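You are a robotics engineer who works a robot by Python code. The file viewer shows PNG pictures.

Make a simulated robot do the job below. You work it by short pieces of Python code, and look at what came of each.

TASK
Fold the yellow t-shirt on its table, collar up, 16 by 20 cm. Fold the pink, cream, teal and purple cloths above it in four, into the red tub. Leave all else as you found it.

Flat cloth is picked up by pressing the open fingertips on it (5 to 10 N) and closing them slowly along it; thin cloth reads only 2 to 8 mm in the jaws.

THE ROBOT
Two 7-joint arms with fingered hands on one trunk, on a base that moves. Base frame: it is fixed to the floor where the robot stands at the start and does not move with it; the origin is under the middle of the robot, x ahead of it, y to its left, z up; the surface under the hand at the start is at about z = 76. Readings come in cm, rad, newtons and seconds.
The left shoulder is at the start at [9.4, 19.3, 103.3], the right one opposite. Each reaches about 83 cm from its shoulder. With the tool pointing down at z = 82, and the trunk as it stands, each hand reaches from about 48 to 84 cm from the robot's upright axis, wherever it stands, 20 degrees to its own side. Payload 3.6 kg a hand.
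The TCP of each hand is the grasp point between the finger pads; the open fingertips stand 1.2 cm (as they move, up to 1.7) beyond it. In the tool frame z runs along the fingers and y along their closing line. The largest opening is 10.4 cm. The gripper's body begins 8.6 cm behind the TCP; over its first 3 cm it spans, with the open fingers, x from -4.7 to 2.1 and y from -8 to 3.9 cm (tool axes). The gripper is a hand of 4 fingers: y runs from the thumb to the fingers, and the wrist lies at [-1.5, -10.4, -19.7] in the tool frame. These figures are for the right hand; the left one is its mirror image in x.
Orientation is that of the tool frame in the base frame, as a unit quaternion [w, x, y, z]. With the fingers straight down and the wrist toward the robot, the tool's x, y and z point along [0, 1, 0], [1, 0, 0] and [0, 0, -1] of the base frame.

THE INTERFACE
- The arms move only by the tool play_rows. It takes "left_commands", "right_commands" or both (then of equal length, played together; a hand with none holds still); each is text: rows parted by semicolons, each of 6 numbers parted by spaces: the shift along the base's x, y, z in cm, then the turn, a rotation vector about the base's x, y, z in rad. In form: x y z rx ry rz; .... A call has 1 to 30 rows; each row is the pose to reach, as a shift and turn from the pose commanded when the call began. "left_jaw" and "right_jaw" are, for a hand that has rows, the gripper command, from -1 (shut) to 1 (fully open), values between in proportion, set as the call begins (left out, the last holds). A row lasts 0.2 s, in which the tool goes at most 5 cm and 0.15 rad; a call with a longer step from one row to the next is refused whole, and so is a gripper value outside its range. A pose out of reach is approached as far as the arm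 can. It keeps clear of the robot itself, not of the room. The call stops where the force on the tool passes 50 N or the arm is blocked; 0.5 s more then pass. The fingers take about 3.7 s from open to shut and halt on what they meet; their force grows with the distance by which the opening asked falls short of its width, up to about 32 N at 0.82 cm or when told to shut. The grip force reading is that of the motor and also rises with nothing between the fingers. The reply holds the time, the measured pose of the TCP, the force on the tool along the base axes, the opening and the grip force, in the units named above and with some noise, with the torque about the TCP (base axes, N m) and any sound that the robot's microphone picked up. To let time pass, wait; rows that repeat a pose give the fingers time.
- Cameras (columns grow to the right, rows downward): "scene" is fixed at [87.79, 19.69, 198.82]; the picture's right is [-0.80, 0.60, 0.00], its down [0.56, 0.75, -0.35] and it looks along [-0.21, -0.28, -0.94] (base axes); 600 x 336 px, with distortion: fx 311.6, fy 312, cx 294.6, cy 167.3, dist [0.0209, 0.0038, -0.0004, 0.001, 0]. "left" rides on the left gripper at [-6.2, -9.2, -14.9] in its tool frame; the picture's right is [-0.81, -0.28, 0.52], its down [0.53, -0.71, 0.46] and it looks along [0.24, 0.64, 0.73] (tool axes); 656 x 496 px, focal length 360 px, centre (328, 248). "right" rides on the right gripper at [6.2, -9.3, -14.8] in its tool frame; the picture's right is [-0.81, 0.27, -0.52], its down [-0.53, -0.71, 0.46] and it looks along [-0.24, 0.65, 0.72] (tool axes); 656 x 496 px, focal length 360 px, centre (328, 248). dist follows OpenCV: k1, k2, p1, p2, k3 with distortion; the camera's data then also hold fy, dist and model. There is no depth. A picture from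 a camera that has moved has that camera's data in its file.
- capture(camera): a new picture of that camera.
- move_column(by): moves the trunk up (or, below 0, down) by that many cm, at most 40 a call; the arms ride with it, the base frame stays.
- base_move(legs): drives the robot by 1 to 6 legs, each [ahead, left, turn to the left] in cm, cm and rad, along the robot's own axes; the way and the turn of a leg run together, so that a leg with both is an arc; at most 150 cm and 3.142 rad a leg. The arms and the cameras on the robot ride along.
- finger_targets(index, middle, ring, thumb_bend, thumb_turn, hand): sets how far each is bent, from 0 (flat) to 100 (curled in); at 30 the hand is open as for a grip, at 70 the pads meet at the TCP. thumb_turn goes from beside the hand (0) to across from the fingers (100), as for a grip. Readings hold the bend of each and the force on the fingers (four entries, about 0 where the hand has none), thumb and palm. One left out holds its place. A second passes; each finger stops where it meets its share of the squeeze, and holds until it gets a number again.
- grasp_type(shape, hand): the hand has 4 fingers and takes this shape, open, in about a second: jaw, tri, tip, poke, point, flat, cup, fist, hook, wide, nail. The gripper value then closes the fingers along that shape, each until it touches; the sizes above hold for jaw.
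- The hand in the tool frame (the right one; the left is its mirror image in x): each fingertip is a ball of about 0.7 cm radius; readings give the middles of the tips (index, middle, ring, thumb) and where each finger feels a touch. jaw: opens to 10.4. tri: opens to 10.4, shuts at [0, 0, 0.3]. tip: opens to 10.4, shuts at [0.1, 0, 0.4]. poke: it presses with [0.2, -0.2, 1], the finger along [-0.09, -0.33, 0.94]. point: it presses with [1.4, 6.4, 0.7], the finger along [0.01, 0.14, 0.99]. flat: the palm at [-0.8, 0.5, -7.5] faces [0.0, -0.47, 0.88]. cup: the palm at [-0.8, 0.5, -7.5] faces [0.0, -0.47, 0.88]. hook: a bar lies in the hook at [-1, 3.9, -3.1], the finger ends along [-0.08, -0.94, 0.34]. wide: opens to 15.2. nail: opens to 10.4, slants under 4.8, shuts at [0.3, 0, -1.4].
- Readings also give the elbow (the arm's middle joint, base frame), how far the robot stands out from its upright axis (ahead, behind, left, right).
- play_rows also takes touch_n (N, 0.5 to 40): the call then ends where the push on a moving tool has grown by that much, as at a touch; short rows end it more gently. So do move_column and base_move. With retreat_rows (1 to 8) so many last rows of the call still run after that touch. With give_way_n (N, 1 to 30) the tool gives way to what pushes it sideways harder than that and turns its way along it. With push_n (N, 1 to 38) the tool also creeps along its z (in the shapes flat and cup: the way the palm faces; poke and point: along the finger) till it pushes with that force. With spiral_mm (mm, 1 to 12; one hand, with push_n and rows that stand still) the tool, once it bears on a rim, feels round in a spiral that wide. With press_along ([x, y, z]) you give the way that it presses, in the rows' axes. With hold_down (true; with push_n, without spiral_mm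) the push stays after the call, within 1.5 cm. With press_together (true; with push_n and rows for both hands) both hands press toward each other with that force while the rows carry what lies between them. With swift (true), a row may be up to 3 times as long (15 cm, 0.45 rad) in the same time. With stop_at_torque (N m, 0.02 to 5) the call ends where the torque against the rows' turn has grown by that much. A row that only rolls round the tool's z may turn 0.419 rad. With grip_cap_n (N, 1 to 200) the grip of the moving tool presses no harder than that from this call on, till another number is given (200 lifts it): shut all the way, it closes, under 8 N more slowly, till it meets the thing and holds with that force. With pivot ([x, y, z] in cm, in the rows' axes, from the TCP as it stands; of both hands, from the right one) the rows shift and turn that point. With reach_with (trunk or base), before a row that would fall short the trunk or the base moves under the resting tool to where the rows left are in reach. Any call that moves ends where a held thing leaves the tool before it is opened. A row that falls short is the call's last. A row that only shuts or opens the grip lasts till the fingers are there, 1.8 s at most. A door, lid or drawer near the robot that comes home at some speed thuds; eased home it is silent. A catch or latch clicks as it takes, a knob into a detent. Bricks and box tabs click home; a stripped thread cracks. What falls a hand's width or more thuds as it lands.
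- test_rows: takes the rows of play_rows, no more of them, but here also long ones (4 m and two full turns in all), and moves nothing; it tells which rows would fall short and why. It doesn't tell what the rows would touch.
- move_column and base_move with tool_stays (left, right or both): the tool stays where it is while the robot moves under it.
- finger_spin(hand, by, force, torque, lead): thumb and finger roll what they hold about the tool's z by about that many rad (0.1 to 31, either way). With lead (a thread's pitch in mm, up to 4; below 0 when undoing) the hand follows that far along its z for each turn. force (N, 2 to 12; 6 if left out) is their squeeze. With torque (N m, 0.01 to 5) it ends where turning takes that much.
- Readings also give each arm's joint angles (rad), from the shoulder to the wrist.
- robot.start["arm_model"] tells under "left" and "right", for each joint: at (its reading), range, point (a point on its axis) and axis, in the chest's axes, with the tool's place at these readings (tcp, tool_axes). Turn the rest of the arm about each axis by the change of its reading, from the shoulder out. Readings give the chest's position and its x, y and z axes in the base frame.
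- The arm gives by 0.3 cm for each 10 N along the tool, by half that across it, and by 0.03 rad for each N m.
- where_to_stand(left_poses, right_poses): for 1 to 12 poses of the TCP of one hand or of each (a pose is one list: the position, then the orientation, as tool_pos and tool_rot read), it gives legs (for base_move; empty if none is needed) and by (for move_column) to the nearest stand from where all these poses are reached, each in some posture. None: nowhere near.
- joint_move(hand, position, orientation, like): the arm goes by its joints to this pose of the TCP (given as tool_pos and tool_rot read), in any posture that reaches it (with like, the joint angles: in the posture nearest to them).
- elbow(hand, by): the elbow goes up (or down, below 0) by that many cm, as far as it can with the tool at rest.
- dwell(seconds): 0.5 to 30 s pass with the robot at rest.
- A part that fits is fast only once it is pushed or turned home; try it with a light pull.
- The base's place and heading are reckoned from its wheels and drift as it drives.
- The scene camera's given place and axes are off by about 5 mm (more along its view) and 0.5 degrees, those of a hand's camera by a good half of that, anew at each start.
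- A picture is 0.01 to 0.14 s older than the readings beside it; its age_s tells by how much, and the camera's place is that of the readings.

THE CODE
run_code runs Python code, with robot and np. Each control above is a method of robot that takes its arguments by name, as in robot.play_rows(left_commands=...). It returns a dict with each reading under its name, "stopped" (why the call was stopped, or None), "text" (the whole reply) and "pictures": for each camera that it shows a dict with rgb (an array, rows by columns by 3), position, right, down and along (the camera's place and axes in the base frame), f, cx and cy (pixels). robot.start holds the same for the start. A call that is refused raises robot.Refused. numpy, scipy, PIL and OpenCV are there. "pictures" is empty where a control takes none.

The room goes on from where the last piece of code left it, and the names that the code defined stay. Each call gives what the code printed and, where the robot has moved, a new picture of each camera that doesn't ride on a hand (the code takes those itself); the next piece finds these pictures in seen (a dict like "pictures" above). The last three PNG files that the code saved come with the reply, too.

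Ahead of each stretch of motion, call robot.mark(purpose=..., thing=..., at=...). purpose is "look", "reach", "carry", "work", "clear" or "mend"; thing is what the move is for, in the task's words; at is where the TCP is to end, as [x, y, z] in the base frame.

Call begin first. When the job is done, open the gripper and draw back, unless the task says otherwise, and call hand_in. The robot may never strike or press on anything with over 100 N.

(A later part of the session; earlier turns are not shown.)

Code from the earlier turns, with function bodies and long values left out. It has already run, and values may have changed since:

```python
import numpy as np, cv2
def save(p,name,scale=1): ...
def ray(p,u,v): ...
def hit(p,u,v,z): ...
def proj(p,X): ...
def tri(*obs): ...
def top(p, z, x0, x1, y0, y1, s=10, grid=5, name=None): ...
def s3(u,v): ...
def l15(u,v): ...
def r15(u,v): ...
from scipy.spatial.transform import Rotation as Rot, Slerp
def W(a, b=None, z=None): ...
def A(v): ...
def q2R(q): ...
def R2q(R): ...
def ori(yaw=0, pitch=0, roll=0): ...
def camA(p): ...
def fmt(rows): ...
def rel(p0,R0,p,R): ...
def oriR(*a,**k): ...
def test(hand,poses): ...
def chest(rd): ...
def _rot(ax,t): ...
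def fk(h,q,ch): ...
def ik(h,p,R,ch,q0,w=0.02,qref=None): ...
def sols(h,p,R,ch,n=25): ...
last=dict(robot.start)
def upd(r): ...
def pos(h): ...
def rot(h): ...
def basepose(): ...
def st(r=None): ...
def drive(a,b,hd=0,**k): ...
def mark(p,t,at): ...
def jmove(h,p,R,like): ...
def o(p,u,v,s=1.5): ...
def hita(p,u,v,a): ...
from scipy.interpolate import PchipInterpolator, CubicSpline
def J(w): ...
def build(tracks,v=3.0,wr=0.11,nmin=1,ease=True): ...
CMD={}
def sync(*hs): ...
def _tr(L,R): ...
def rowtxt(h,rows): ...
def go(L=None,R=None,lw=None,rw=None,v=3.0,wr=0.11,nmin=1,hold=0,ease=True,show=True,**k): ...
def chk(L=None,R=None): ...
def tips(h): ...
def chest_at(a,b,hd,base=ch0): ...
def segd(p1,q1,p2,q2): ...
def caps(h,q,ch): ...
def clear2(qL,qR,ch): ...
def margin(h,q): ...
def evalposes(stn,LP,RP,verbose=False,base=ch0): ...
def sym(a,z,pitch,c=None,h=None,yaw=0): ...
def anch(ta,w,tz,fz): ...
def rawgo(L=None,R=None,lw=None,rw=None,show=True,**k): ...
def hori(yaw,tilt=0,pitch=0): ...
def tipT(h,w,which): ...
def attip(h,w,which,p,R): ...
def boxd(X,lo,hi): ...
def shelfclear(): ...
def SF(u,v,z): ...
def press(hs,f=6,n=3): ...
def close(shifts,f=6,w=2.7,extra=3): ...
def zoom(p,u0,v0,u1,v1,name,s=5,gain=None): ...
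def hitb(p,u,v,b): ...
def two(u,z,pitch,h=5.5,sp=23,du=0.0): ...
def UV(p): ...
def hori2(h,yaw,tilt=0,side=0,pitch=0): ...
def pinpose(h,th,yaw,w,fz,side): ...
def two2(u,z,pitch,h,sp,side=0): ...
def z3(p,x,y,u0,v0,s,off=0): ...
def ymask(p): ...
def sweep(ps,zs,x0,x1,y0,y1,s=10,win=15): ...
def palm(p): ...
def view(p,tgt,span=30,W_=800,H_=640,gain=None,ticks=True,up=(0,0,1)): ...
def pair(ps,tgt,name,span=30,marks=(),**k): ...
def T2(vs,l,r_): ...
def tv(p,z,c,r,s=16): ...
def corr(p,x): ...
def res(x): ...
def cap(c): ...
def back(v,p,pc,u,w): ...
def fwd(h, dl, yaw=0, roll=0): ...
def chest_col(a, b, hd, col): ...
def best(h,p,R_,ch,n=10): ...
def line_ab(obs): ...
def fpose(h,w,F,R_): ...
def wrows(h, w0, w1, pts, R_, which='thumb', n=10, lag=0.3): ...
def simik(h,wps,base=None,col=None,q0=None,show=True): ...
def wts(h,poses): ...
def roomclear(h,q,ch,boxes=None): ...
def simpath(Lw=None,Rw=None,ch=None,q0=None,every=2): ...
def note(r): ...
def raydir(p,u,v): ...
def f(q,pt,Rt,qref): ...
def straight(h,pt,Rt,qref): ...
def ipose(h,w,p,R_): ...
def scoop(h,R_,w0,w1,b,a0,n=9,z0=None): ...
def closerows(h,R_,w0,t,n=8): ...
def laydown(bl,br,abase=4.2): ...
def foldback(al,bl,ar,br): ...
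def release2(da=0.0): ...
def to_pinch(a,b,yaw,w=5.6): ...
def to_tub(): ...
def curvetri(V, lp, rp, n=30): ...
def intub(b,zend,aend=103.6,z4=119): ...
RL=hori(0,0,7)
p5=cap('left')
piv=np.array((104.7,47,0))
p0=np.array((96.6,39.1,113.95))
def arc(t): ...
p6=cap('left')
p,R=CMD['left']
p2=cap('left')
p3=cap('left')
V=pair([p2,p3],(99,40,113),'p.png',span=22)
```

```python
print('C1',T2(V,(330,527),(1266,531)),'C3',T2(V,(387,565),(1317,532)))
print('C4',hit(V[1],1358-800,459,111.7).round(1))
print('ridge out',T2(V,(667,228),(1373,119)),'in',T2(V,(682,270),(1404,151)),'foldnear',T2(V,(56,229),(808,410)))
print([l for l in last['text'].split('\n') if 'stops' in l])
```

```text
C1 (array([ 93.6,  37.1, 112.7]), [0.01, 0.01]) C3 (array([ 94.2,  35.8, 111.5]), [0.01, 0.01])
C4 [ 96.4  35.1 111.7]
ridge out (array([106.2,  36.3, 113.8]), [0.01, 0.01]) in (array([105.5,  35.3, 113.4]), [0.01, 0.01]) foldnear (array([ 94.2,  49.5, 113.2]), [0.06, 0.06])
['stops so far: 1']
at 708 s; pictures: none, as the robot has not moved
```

```python
mark('mend','pink cloth',(99.7,37.5,113.9))
R0=hori(3,0,6); R1=hori(9,0,6)
r=go([((97.6,39.5,120),R0),((97.9,38.5,116),R0),((97.9,38.5,113.95),R0)],None,v=2.4,hold=1); print(tips('left').round(1))
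p0=np.array((97.9,38.5,113.93)); p1=np.array((99.7,37.5,113.93))
r=rawgo([(p0+(p1-p0)*t,hori(3+6*t,0,6)) for t in np.r_[np.linspace(0.15,1,6),1]],None); print(tips('left').round(1))
p,R=CMD['left']
r=go([(p+[0,0.1,4],R)],None,v=2.0,show=False)
p2=cap('left')
r=go([((98.5,42,123),hori(4,0,7)),((95.5,43,127),hori(0,0,7))],None,v=2.5)
p3=cap('left'); V=pair([p2,p3],(99,40,113),'p.png',span=22)
```

```text
t 710.4 base [24.5  22.18 -0.  ] trunk [-40.4, 13.2]
  left [ 97.91  38.49 114.01] F [ 1.  -0.   2.1] w 2.72 g 0.1 ff [0.1, 0.0, 0.0, 0.0, 0.1, 0.0] q [ 2.36  0.4  -1.62  0.92  1.33 -1.15  0.62] el [ 60.  51. 126.]
  right [ 81.87  11.86 123.02] F [0.1 0.8 0.8] w 2.94 g 0.1 ff [0.1, 0.0, 0.0, 0.0, 0.0, 0.0] q [ 2.63  1.04 -1.81  2.02  1.04 -0.5   0.91] el [ 47. -23. 126.]
[[100.   38.  113.9]
 [ 99.9  39.7 113.9]
 [100.   41.3 114.2]
 [ 95.9  38.4 113.5]]
t 712.2 base [24.5  22.18 -0.  ] trunk [-40.4, 13.2]
  left [ 99.58  37.47 114.  ] F [-1.6  1.8  2.6] w 2.77 g 0.0 ff [0.0, 0.1, 0.1, 0.0, 0.0, 0.0] q [ 2.35  0.27 -1.63  0.72  1.32 -1.17  0.65] el [ 61.  47. 126.]
  right [ 81.83  11.89 123.04] F [-0.3  1.   0.7] w 2.94 g 0.0 ff [0.0, 0.0, 0.0, 0.0, 0.0, 0.0] q [ 2.63  1.04 -1.81  2.02  1.04 -0.5   0.91] el [ 47. -23. 126.]
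[[101.7  37.2 113.8]
 [101.4  38.9 113.9]
 [101.3  40.5 114.2]
 [ 97.4  37.  113.4]]
t 715.6 base [24.5  22.18 -0.  ] trunk [-40.4, 13.2]
  left [ 95.47  42.98 127.05] F [ 0.5  0.7 -0.2] w 2.71 g 0.1 ff [0.1, 0.1, 0.1, 0.0, 0.0, 0.0] q [ 2.56  0.35 -1.56  0.62  1.48 -1.32  0.29] el [ 58.  49. 132.]
  right [ 81.88  11.86 123.01] F [-0.   0.6  0.6] w 2.94 g 0.0 ff [0.0, 0.0, 0.1, 0.0, 0.0, 0.0] q [ 2.63  1.04 -1.81  2.02  1.04 -0.5   0.91] el [ 47. -23. 126.]
at 716 s; pictures: scene, p.png
```

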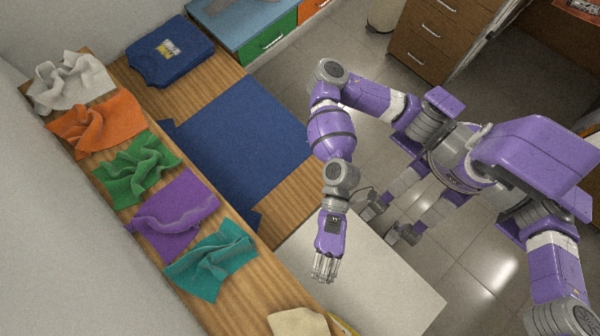

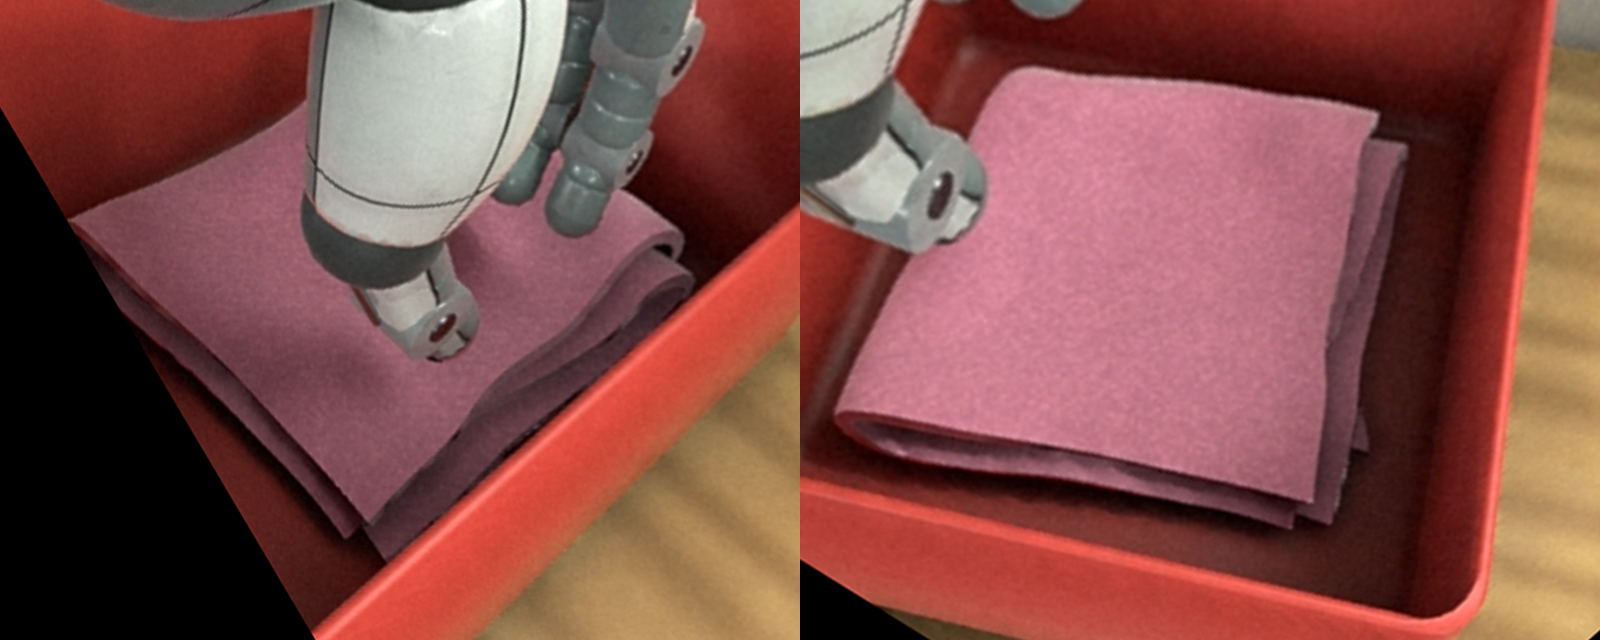

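```python
print('C1',T2(V,(368,524),(1313,502)),'C2',T2(V,(345,537),(1291,526)),'C3',hit(V[1],1330-800,522,111.6).round(1),'C4',hit(V[1],1369-800,450,111.7).round(1))
pr=cap('right'); ps=cap('scene'); 
Vc=pair([pr,p3],(93,17,113),'p.png',span=24); zoom(ps,250,290,350,336,'z.png',s=9); save(pr,'r.png',1.5)
```

```text
C1 (array([ 94.4,  36.1, 113.4]), [0.0, 0.0]) C2 (array([ 94. ,  36.5, 112.4]), [0.01, 0.01]) C3 [ 94.6  35.5 111.6] C4 [ 96.8  34.8 111.7]
at 716 s; pictures: p.png, z.png, r.png
```

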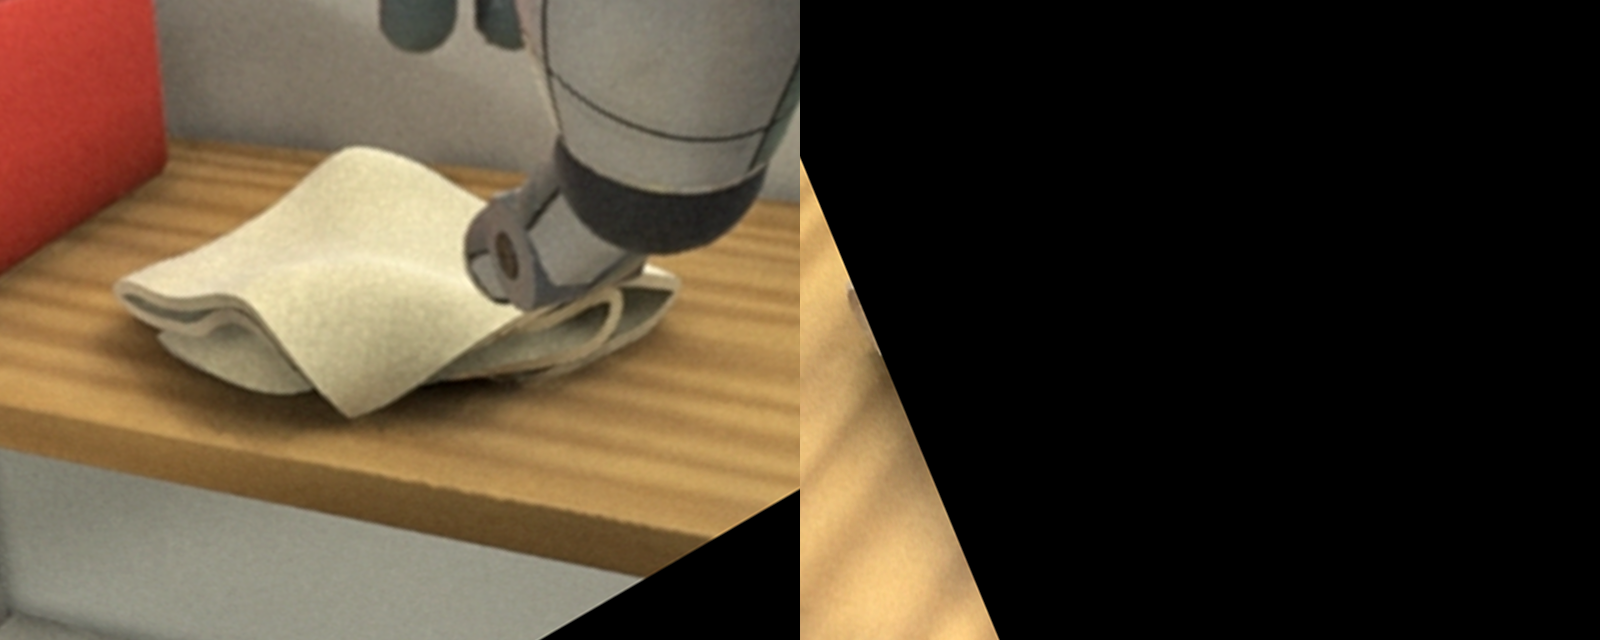

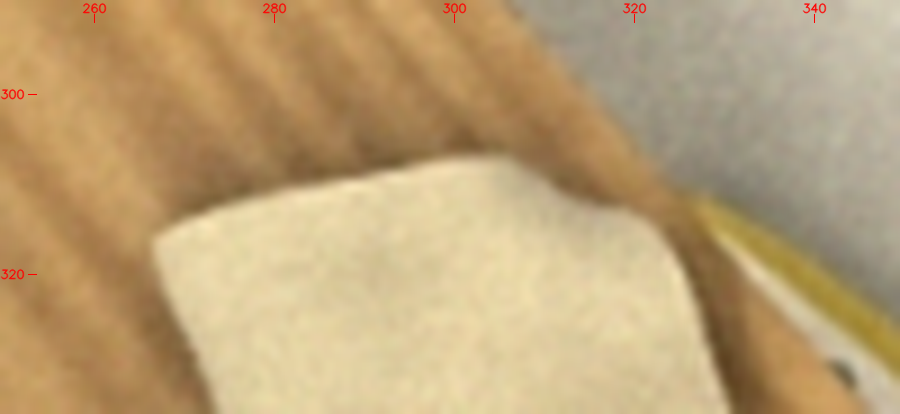

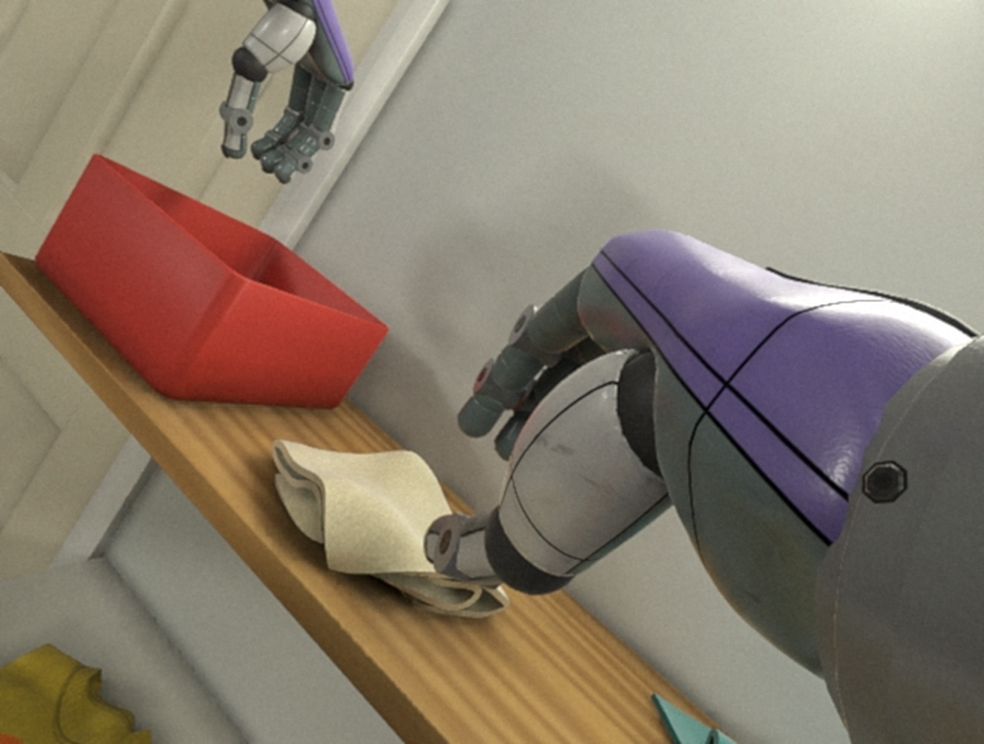

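```python
print(hit(Vc[0],352,416,111.3).round(1))
mark('reach','cream cloth',(84,16.5,115))
RRc=fwd('right',16,-8,0)
Lw=[((88,40,126),hori(-12,0,22)),((80,34,119),fwd('left',42,-42,12))]
Rw=[((80,14,120),fwd('right',32,14,0)),((82.5,17,114.5),RRc)]
r=chk(Lw,Rw); simpath(Lw,Rw,every=3)
```

```text
[ 90.   17.5 111.3]
every row is in reach
left [ 95.  43. 127.] [ 2.56  0.43 -1.56  0.8   1.47 -1.3   0.36] 0.0 0.0 (5.1, 'tub', 3)
left [ 89.  41. 126.] [ 2.57  0.75 -1.55  1.46  1.33 -1.18  0.6 ] 0.0 0.0 (4.4, 'tub', 3)
left [ 84.  38. 124.] [ 2.47  1.   -1.5   1.87  1.22 -0.89  0.76] 0.0 0.0 (4.7, 'tub', 3)
left [ 80.  34. 120.] [ 2.22  1.19 -1.45  2.13  0.89 -0.5   1.01] 0.0 0.0 (6.6, 'tub', 3)
left [ 80.  34. 119.] [ 2.16  1.2  -1.43  2.15  0.8  -0.45  1.07] 0.0 0.0 (7.0, 'tub', 3)
right [ 81.  12. 123.] [ 2.58  1.06 -1.76  2.08  0.88 -0.55  1.05] 0.0 0.0 (11.7, 'shelf', 3)
right [ 80.  14. 121.] [ 2.32  0.99 -1.63  2.34  0.18 -1.04  1.57] 0.0 0.0 (10.9, 'shelf', 3)
right [ 80.  15. 118.] [ 2.16  0.77 -1.7   2.35 -0.19 -1.51  1.66] 0.0 0.0 (8.9, 'shelf', 3)
right [ 82.  17. 115.] [ 2.05  0.54 -1.79  2.17 -0.45 -1.8   1.67] 0.0 0.0 (6.0, 'shelf', 3)
right [ 82.  17. 114.] [ 2.03  0.51 -1.8   2.13 -0.48 -1.83  1.68] 0.0 0.0 (5.4, 'shelf', 3)
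at 716 s; pictures: scene
```

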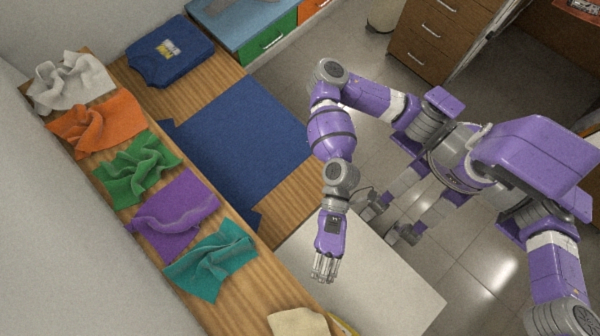

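```python
RRc=fwd('right',16,-4,0)
Rw=[((80,14,120),fwd('right',32,16,0)),((83,17.2,114.5),RRc)]
r=go(Lw,Rw,v=3,rw=7.0,lw=4.0); note(r); print(tips('right').round(1))
pl=cap('left'); pr=cap('right'); V=pair([pl,pr],(91,17.5,112.5),'p.png',span=14); save(pl,'l.png',1.3); save(pr,'r.png',1.3)
```

```text
t 718.4 base [24.5  22.18 -0.  ] trunk [-40.4, 13.2]
  left [ 80.01  33.94 119.03] F [-0.5 -0.1  0.6] w 3.83 g 0.0 ff [0.0, 0.0, 0.1, 0.0, 0.0, 0.0] q [ 2.17  1.2  -1.44  2.15  0.8  -0.45  1.07] el [ 45.  70. 119.]
  right [ 83.04  17.22 114.43] F [0.3 1.3 0.9] w 7.13 g 0.1 ff [0.0, 0.0, 0.0, 0.0, 0.0, 0.0] q [ 2.    0.56 -1.76  2.14 -0.51 -1.71  1.69] el [ 59. -11. 115.]
NOTE: ["left joints allow a turn about the tool's z of: [0.175, -2.269]", "right joints allow a turn about the tool's z of: [2.094, -1.745]"]
[[ 84.7  17.8 118.4]
 [ 84.5  16.1 118.3]
 [ 84.1  14.5 118.4]
 [ 82.1  17.2 110.2]]
at 718 s; pictures: scene, p.png, l.png, r.png
```

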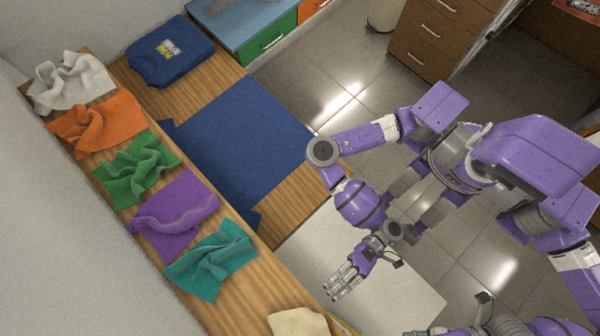

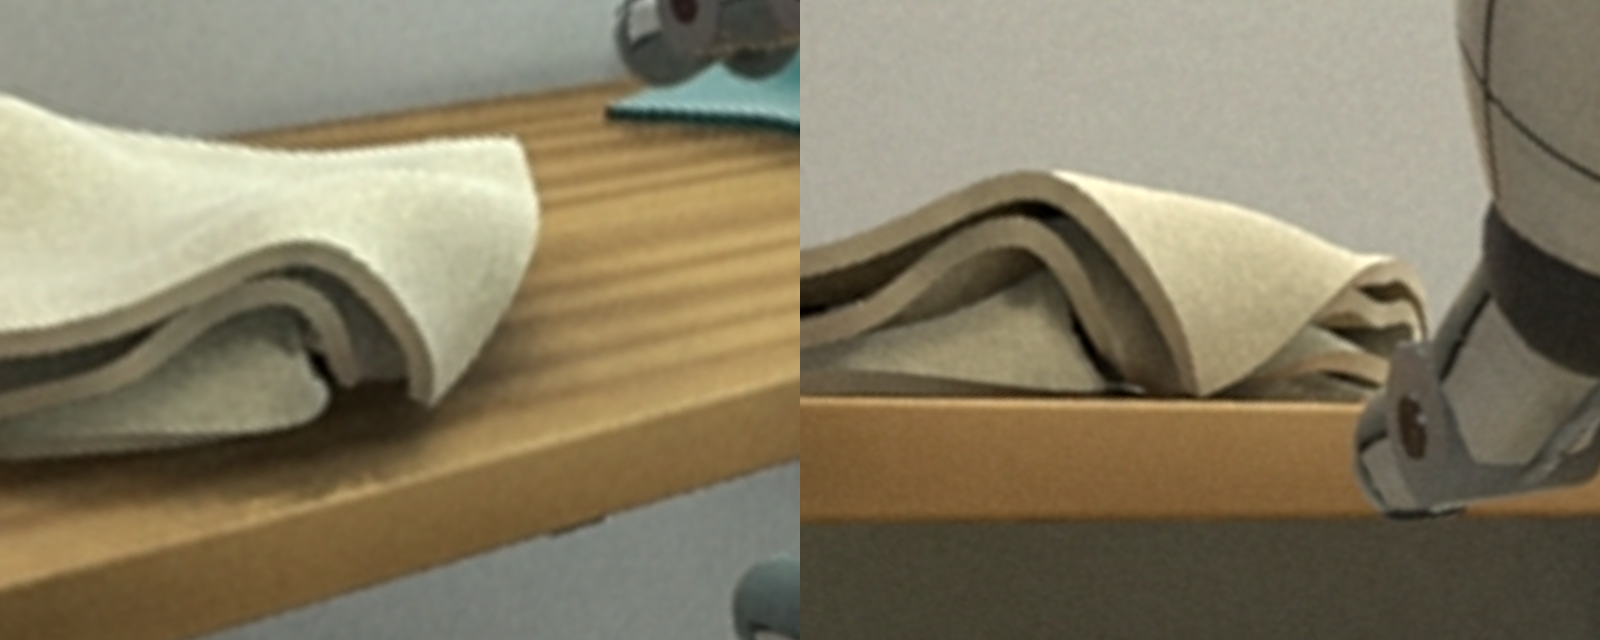

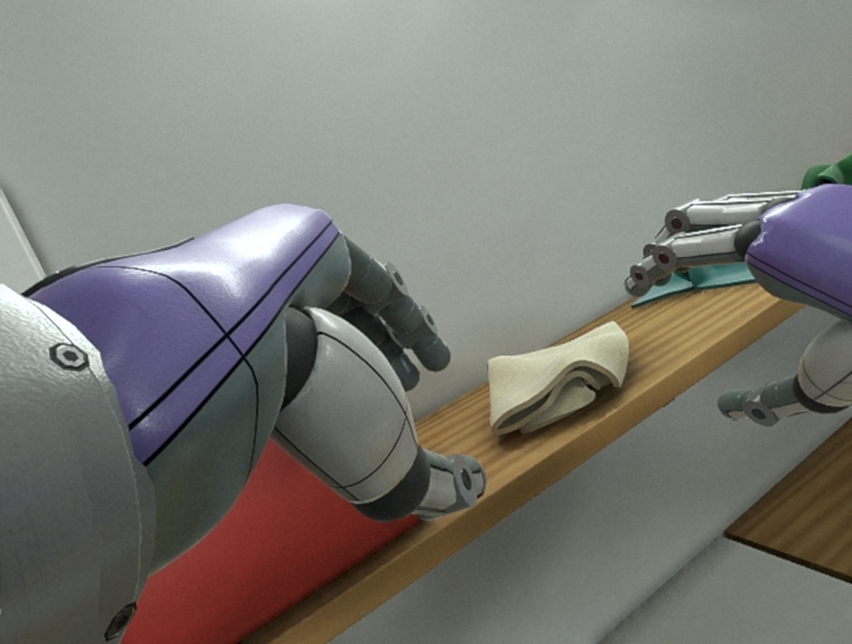

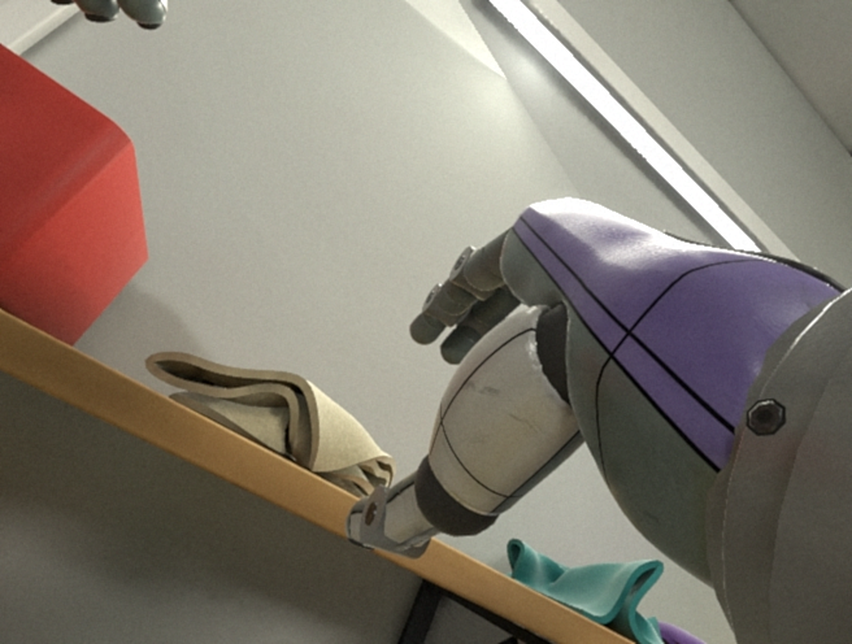

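```python
print('C1',T2(V,(430,404),(1198,394)),'C2',T2(V,(350,386),(1135,385)))
print('edge top',T2(V,(300,240),(1040,171)))
e=curvetri(V,[(420,360),(395,310),(360,268),(300,240)],[(1198,394),(1175,320),(1140,255),(1100,205),(1050,171),(1000,178)])
for a in (88,): print(hita(V[1],1000-800,398,87.9).round(1),hit(V[0],400,490,111).round(1))
```

```text
C1 (array([ 89.9,  17.8, 111.2]), [0.11, 0.11]) C2 (array([ 91.1,  18.6, 111.4]), [0.08, 0.08])
edge top (array([ 89.6,  20.6, 114.7]), [0.02, 0.02])
(420, 360) [1170.  308.] (array([ 89.1,  18.6, 112.5]), [0.0, 0.0])
(395, 310) [1123.  231.] (array([ 88.6,  19.4, 113.6]), [0.0, 0.0])
(360, 268) [1118.  224.] (array([ 89.9,  19.2, 114. ]), [0.03, 0.03])
(300, 240) [1171.  310.] (array([ 94.7,  17. , 113.1]), [0.0, 0.0])
[ 87.9  21.4 110.9] [ 87.6  20.1 111. ]
at 718 s; pictures: none, as the robot has not moved
```

```python
w=8.0
Rw=[ipose('right',w,(85.5,18.6,117.2),RRc),ipose('right',w,(90.5,18.8,116.6),RRc),ipose('right',w,(93.6,18.8,116.2),RRc),ipose('right',w,(93.8,18.8,115.0),RRc)]
print([attip('right',w,'thumb',(0,0,0),RRc)[0].round(1)], [ (p+A(R.apply(tipT('right',w,'thumb')))).round(1) for p,R in Rw])
r=chk(None,Rw)
if 'every row' in r['text']:
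    r=go(None,Rw,rw=w,v=1.5,hold=1); note(r); print(tips('right').round(1))
    pl=cap('left'); pr=cap('right'); V=pair([pl,pr],(91,17.5,112.5),'p.png',span=16)
```

```text
[array([ 1. , -0.1,  4.7])] [array([ 82.8,  18.2, 108.1]), array([ 87.8,  18.4, 107.5]), array([ 90.9,  18.4, 107.1]), array([ 91.1,  18.4, 105.9])]
every row is in reach
t 720.6 base [24.5  22.18 -0.  ] trunk [-40.4, 13.2]
  left [ 80.05  33.97 119.01] F [-0.6 -0.2  0.6] w 3.83 g 0.0 ff [0.0, 0.1, 0.1, 0.0, 0.0, 0.0] q [ 2.17  1.2  -1.44  2.15  0.81 -0.45  1.07] el [ 45.  70. 119.]
  right [ 92.24  18.31 110.57] F [0.4 1.3 0.9] w 8.15 g 0.1 ff [0.1, 0.1, 0.0, 0.0, 0.0, 0.0] q [ 1.94  0.44 -1.78  1.72 -0.54 -1.48  1.86] el [ 60.  -8. 113.]
NOTE: ["right joints allow a turn about the tool's z of: [2.618, -1.92]"]
[[ 94.   18.7 114.9]
 [ 93.9  17.1 115. ]
 [ 93.3  15.5 115.1]
 [ 91.1  18.4 105.9]]
at 721 s; pictures: scene, p.png
```

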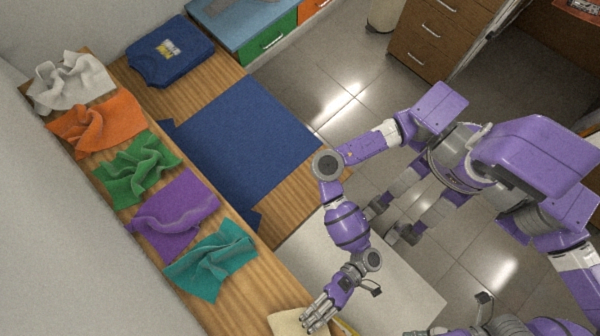

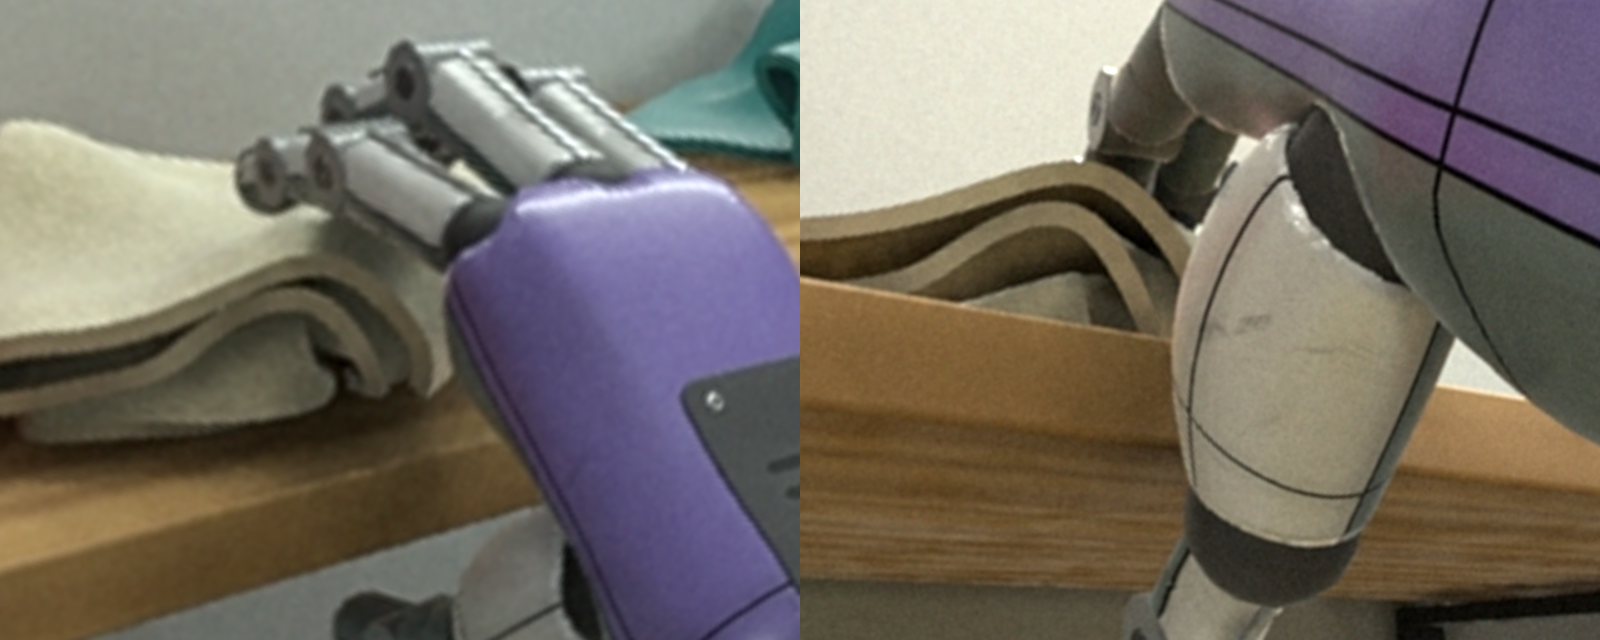

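```python
mark('work','cream cloth',(88.5,18.3,109.5))
Rw=[ipose('right',w,(93.8,18.8,113.9),RRc),ipose('right',w,(93.0,18.75,113.85),RRc),ipose('right',w,(90.3,18.6,113.85),RRc)]
r=go(None,Rw,v=0.8,hold=1); note(r); print(tips('right').round(1))
pl=cap('left'); pr=cap('right'); V=pair([pl,pr],(89,17.5,112),'p.png',span=16)
```

```text
t 722.8 base [24.5  22.18 -0.  ] trunk [-40.4, 13.2]
  left [ 80.04  33.97 119.02] F [-0.6 -0.   0.5] w 3.83 g 0.1 ff [0.0, 0.0, 0.1, 0.0, 0.0, 0.0] q [ 2.17  1.2  -1.44  2.15  0.81 -0.45  1.07] el [ 45.  70. 119.]
  right [ 88.76  18.11 109.43] F [1.2 1.1 2.3] w 8.12 g 0.1 ff [0.0, 0.0, 0.1, 0.1, 0.0, 0.0] q [ 1.92  0.48 -1.8   1.86 -0.58 -1.58  1.82] el [ 60.  -9. 112.]
NOTE: ["right joints allow a turn about the tool's z of: [2.618, -1.92]"]
[[ 90.5  18.5 113.8]
 [ 90.4  16.9 113.9]
 [ 89.9  15.3 114.1]
 [ 87.7  18.2 104.7]]
at 723 s; pictures: scene, p.png
```

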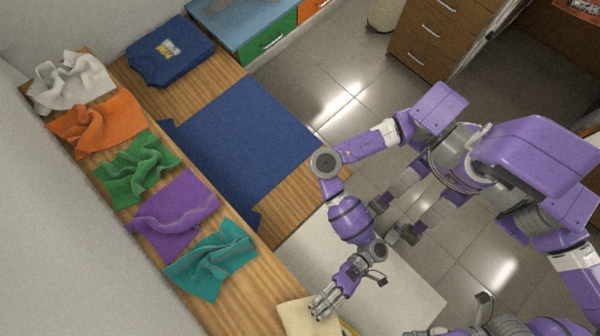

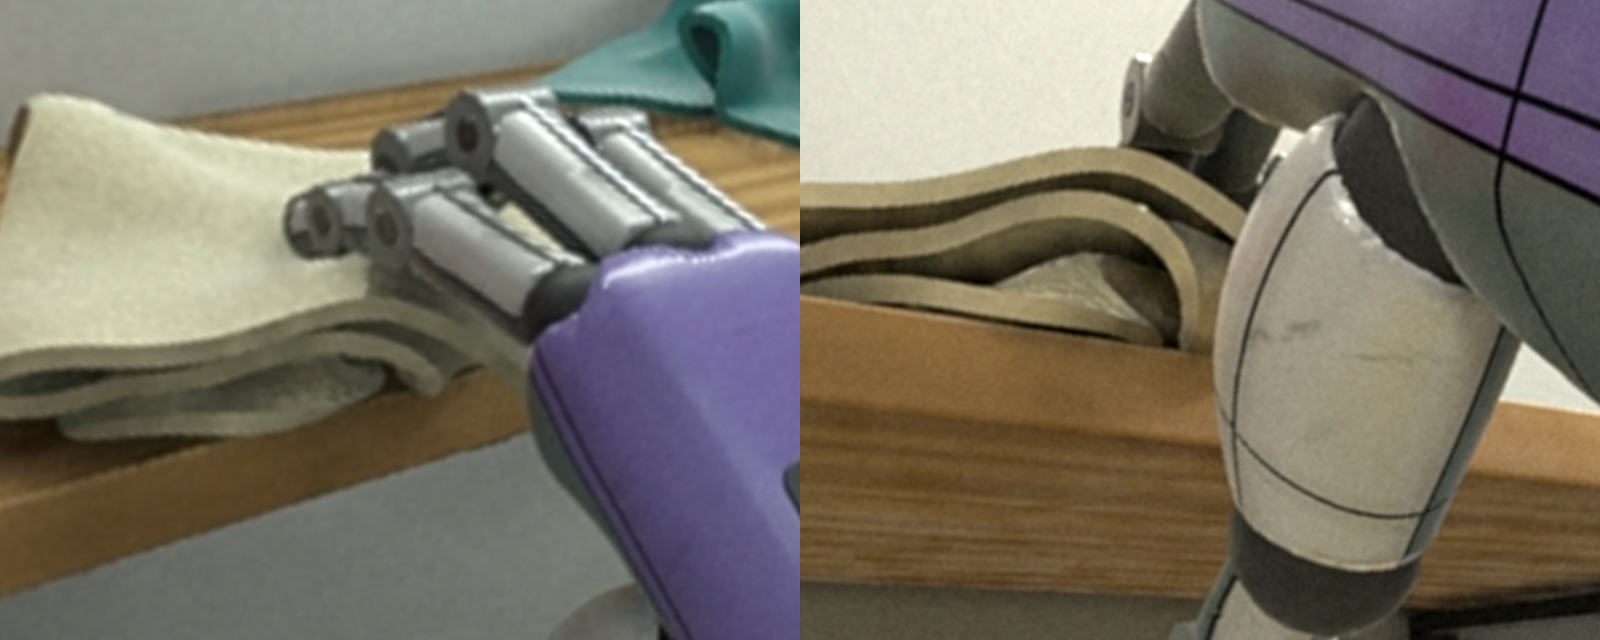

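```python
mark('reach','cream cloth',(84,18,111.5))
Rw=[ipose('right',w,(90.3,18.6,115.6),RRc),ipose('right',w,(88,18.5,116.3),RRc),ipose('right',w,(85.3,18.4,116.3),RRc)]
r=go(None,Rw,v=1.2); note(r); print(tips('right').round(1))
pl=cap('left'); pr=cap('right'); V=pair([pl,pr],(87,17.5,111.5),'p.png',span=14)
```

```text
t 724.8 base [24.5  22.18 -0.  ] trunk [-40.4, 13.2]
  left [ 80.04  33.98 119.03] F [-0.5  0.1  1. ] w 3.83 g 0.1 ff [0.0, 0.0, 0.1, 0.0, 0.1, 0.0] q [ 2.17  1.2  -1.44  2.15  0.81 -0.45  1.07] el [ 45.  70. 119.]
  right [ 83.71  17.89 111.92] F [0.6 1.  0.8] w 8.11 g 0.1 ff [0.1, 0.1, 0.1, 0.0, 0.0, 0.0] q [ 1.96  0.52 -1.79  2.08 -0.56 -1.72  1.72] el [ 59. -10. 114.]
NOTE: ["right joints allow a turn about the tool's z of: [2.269, -1.92]"]
[[ 85.5  18.3 116.3]
 [ 85.3  16.7 116.4]
 [ 84.9  15.1 116.5]
 [ 82.6  18.  107.2]]
at 725 s; pictures: scene, p.png
```

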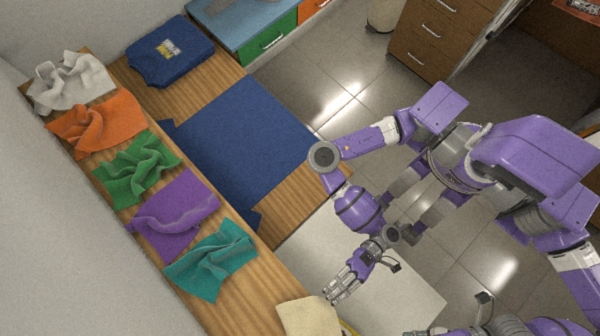

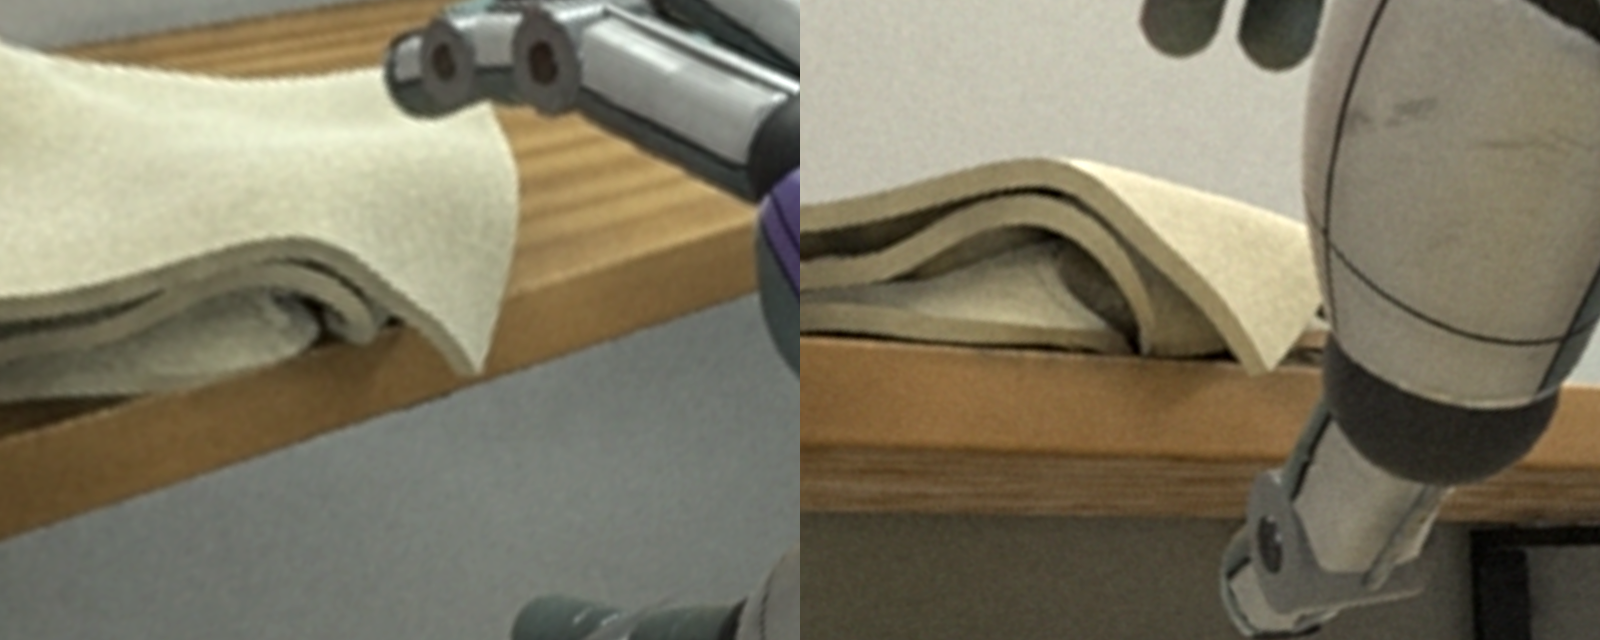

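```python
print('C1',T2(V,(478,374),(1264,375)),'C2',T2(V,(368,343),(1145,353)))
e=curvetri(V,[(450,335),(410,303),(360,268),(300,238)],[(1264,372),(1228,310),(1180,260),(1130,212),(1080,172),(1030,157)])
e=curvetri(V,[(495,320),(508,270),(517,210)],[(1270,372),(1295,330),(1320,290)])
print(hita(V[1],1000-800,347,87.5).round(1),hit(V[0],600,258,111).round(1))
```

```text
C1 (array([ 86. ,  16.6, 110.5]), [0.09, 0.09]) C2 (array([ 87.3,  18.2, 111. ]), [0.21, 0.21])
(450, 335) [1248.  341.] (array([ 86.6,  16.7, 111.1]), [0.03, 0.03])
(410, 303) [1188.  268.] (array([ 86.1,  18.1, 112.2]), [0.0, 0.0])
(360, 268) [1122.  204.] (array([ 85.9,  19.3, 113.1]), [0.0, 0.0])
(300, 238) [1058.  163.] (array([ 86.2,  20.3, 113.8]), [0.0, 0.0])
(495, 320) [1298.  325.] (array([ 86.2,  16. , 111.4]), [0.0, 0.0])
(508, 270) [1319.  291.] (array([ 86.5,  15.4, 112.1]), [0.01, 0.01])
(517, 210) [1319.  291.] (array([ 87.6,  14.5, 112.6]), [0.36, 0.36])
[ 87.5  20.9 110.9] [ 88.1  11.2 111. ]
at 725 s; pictures: none, as the robot has not moved
```

```python
mark('work','cream cloth',(86.7,17,109.6))
Rw=[ipose('right',w,(89.8,17.8,116.0),RRc),ipose('right',w,(90.7,17.7,115.2),RRc),ipose('right',w,(90.8,17.7,114.0),RRc)]
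r=go(None,Rw,v=1.5,show=False)
r=go(None,[ipose('right',w,(88.6,17.6,113.9),RRc)],v=0.7,hold=1)
pl=cap('left'); pr=cap('right'); V0=pair([pl,pr],(86,17.5,111.5),'p0.png',span=14)
r=go(None,[ipose('right',w,(88.2,17.5,115.4),RRc),ipose('right',w,(85.8,17.3,115.8),RRc)],v=1.0); print(tips('right').round(1))
pl=cap('left'); pr=cap('right'); V=pair([pl,pr],(86,17.5,111.5),'p.png',span=14)
```

```text
t 728.4 base [24.5  22.18 -0.  ] trunk [-40.4, 13.2]
  left [ 80.03  33.97 119.02] F [-0.5  0.4  0.7] w 3.83 g 0.0 ff [0.0, 0.0, 0.0, 0.0, 0.0, 0.0] q [ 2.17  1.2  -1.44  2.15  0.8  -0.45  1.07] el [ 45.  70. 119.]
  right [ 86.98  17.18 109.53] F [0.5 1.4 1.5] w 8.25 g 0.1 ff [0.1, 0.0, 0.0, 0.0, 0.0, 0.0] q [ 1.92  0.52 -1.81  1.94 -0.59 -1.62  1.81] el [ 59. -10. 112.]
t 730.2 base [24.5  22.18 -0.  ] trunk [-40.4, 13.2]
  left [ 80.04  33.99 119.02] F [-0.3  0.3  0.7] w 3.83 g 0.0 ff [0.0, 0.0, 0.0, 0.0, 0.0, 0.0] q [ 2.17  1.2  -1.44  2.15  0.8  -0.45  1.07] el [ 45.  70. 119.]
  right [ 84.21  16.86 111.37] F [0.1 1.5 0.1] w 8.17 g 0.1 ff [0.0, 0.1, 0.0, 0.0, 0.1, 0.0] q [ 1.94  0.56 -1.8   2.07 -0.57 -1.69  1.74] el [ 59. -11. 113.]
[[ 86.   17.3 115.8]
 [ 85.9  15.6 115.8]
 [ 85.4  14.  115.9]
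 [ 83.1  17.  106.7]]
at 730 s; pictures: scene, p0.png, p.png
```

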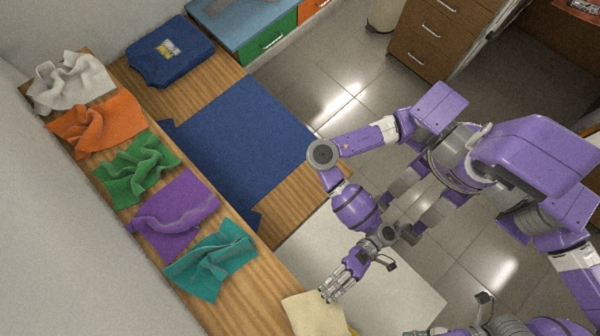

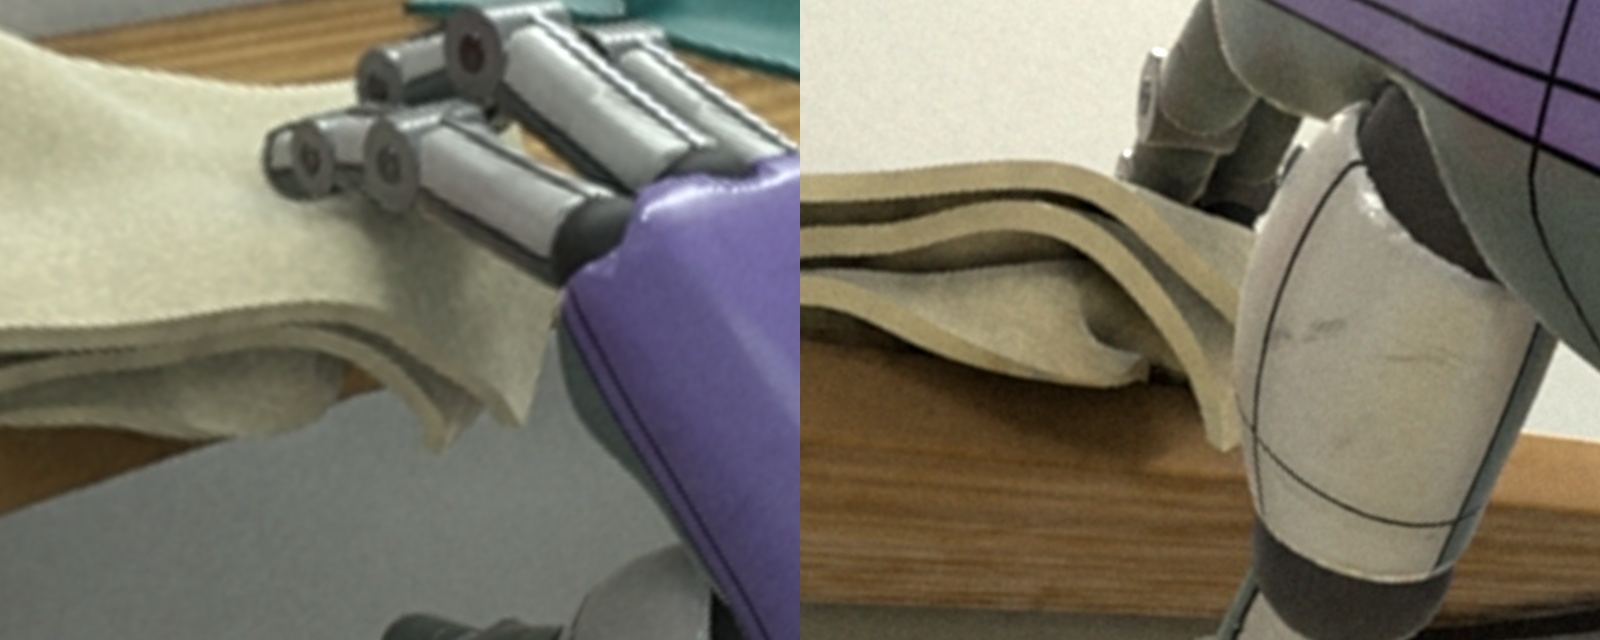

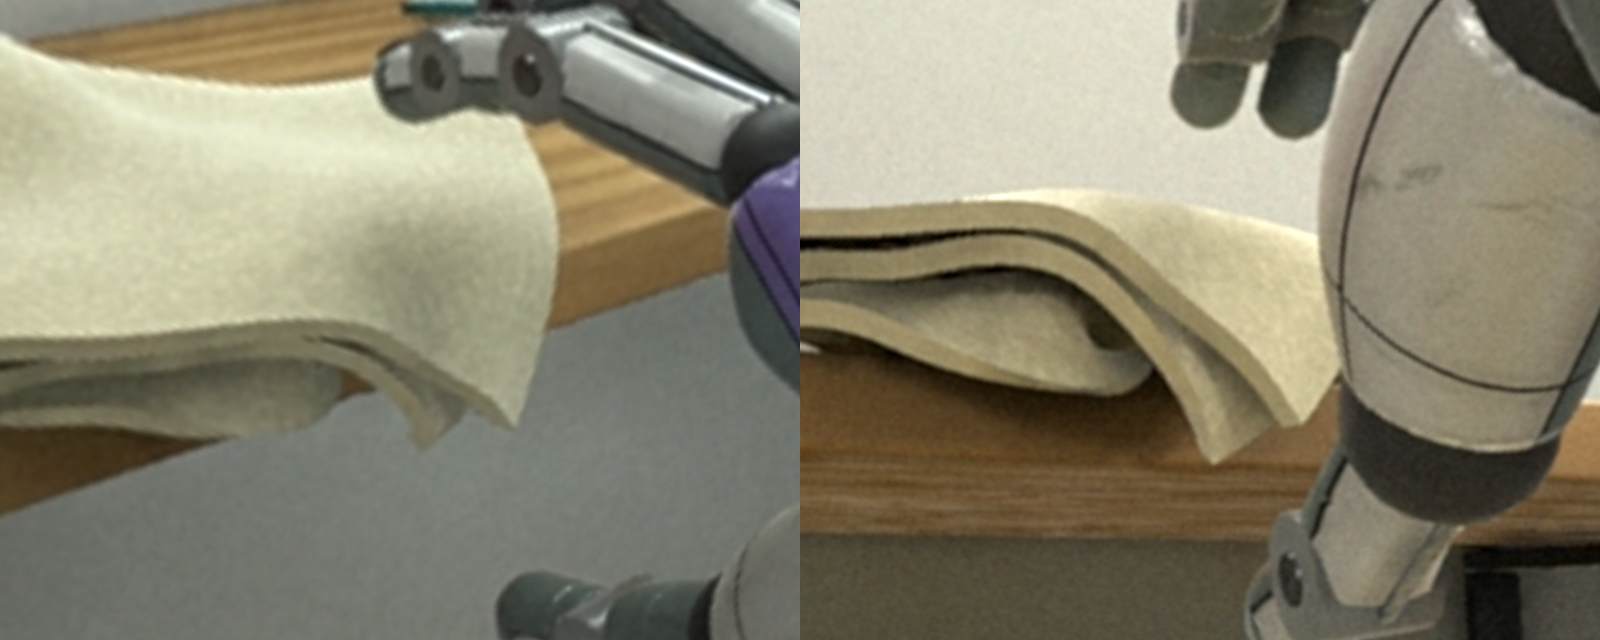

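```python
print('C1',T2(V,(514,427),(1297,424)),'C2',T2(V,(422,448),(1215,463)))
e=curvetri(V,[(480,400),(440,372),(400,345),(360,325)],[(1300,418),(1258,360),(1200,305),(1140,258),(1080,215),(1040,203)])
e=curvetri(V,[(528,390),(540,340),(552,280)],[(1302,422),(1320,396),(1340,368),(1380,310),(1420,260)])
e=curvetri(V,[(445,432),(462,410)],[(1218,462),(1250,443),(1280,425)])
```

```text
C1 (array([ 84.4,  16.3, 109.6]), [0.09, 0.09]) C2 (array([ 85.7,  17.3, 109. ]), [0.06, 0.06])
(480, 400) [1238.  339.] (array([ 83.8,  17.6, 110.7]), [0.0, 0.0])
(440, 372) [1185.  293.] (array([ 83.9,  18.5, 111.4]), [0.0, 0.0])
(400, 345) [1141.  259.] (array([ 84.2,  19.1, 112. ]), [0.0, 0.0])
(360, 325) [1090.  220.] (array([ 84.3,  20. , 112.5]), [0.0, 0.0])
(528, 390) [1327.  386.] (array([ 84.5,  15.8, 110.2]), [0.0, 0.0])
(540, 340) [1351.  352.] (array([ 84.8,  15.2, 110.9]), [0.0, 0.0])
(552, 280) [1377.  314.] (array([ 85.3,  14.4, 111.7]), [0.0, 0.0])
(445, 432) [1247.  445.] (array([ 85.6,  16.8, 109.3]), [0.0, 0.0])
(462, 410) [1272.  430.] (array([ 85.6,  16.3, 109.6]), [0.0, 0.0])
at 730 s; pictures: none, as the robot has not moved
```

```python
mark('reach','cream cloth',(84.5,16.5,112.5))
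t=tips('right')[3]
pts=[t,(84.8,16.3,107.8),(85.05,16.2,108.7),(84.85,16.25,109.6),(84.45,16.4,110.6),(84.25,16.5,111.3)]
P=PchipInterpolator([0,0.25,0.42,0.6,0.82,1],np.array(pts,float)); n=12
rows=[attip('right',max(3.0,8.1-0.56*(i+0.7)),'thumb',P((i+1)/n),RRc) for i in range(n)]
r=rawgo(None,rows,rw=3.0); print(tips('right').round(1))
pl=cap('left'); pr=cap('right'); V=pair([pl,pr],(85,17,111.5),'p.png',span=14)
```

```text
t 733.0 base [24.5  22.18 -0.  ] trunk [-40.4, 13.2]
  left [ 80.03  33.98 119.02] F [-0.5  0.5  1.1] w 3.83 g 0.1 ff [0.0, 0.0, 0.1, 0.1, 0.0, 0.1] q [ 2.18  1.2  -1.44  2.15  0.81 -0.45  1.07] el [ 45.  70. 119.]
  right [ 84.66  16.48 113.56] F [0.7 1.2 0.9] w 2.17 g 0.7 ff [0.1, 0.0, 0.0, 0.0, 0.1, 0.1] q [ 1.99  0.57 -1.77  2.09 -0.52 -1.66  1.72] el [ 59. -12. 114.]
[[ 85.5  17.  115.1]
 [ 85.4  15.3 115. ]
 [ 84.8  13.9 114.7]
 [ 84.4  16.5 111.6]]
at 733 s; pictures: scene, p.png
```

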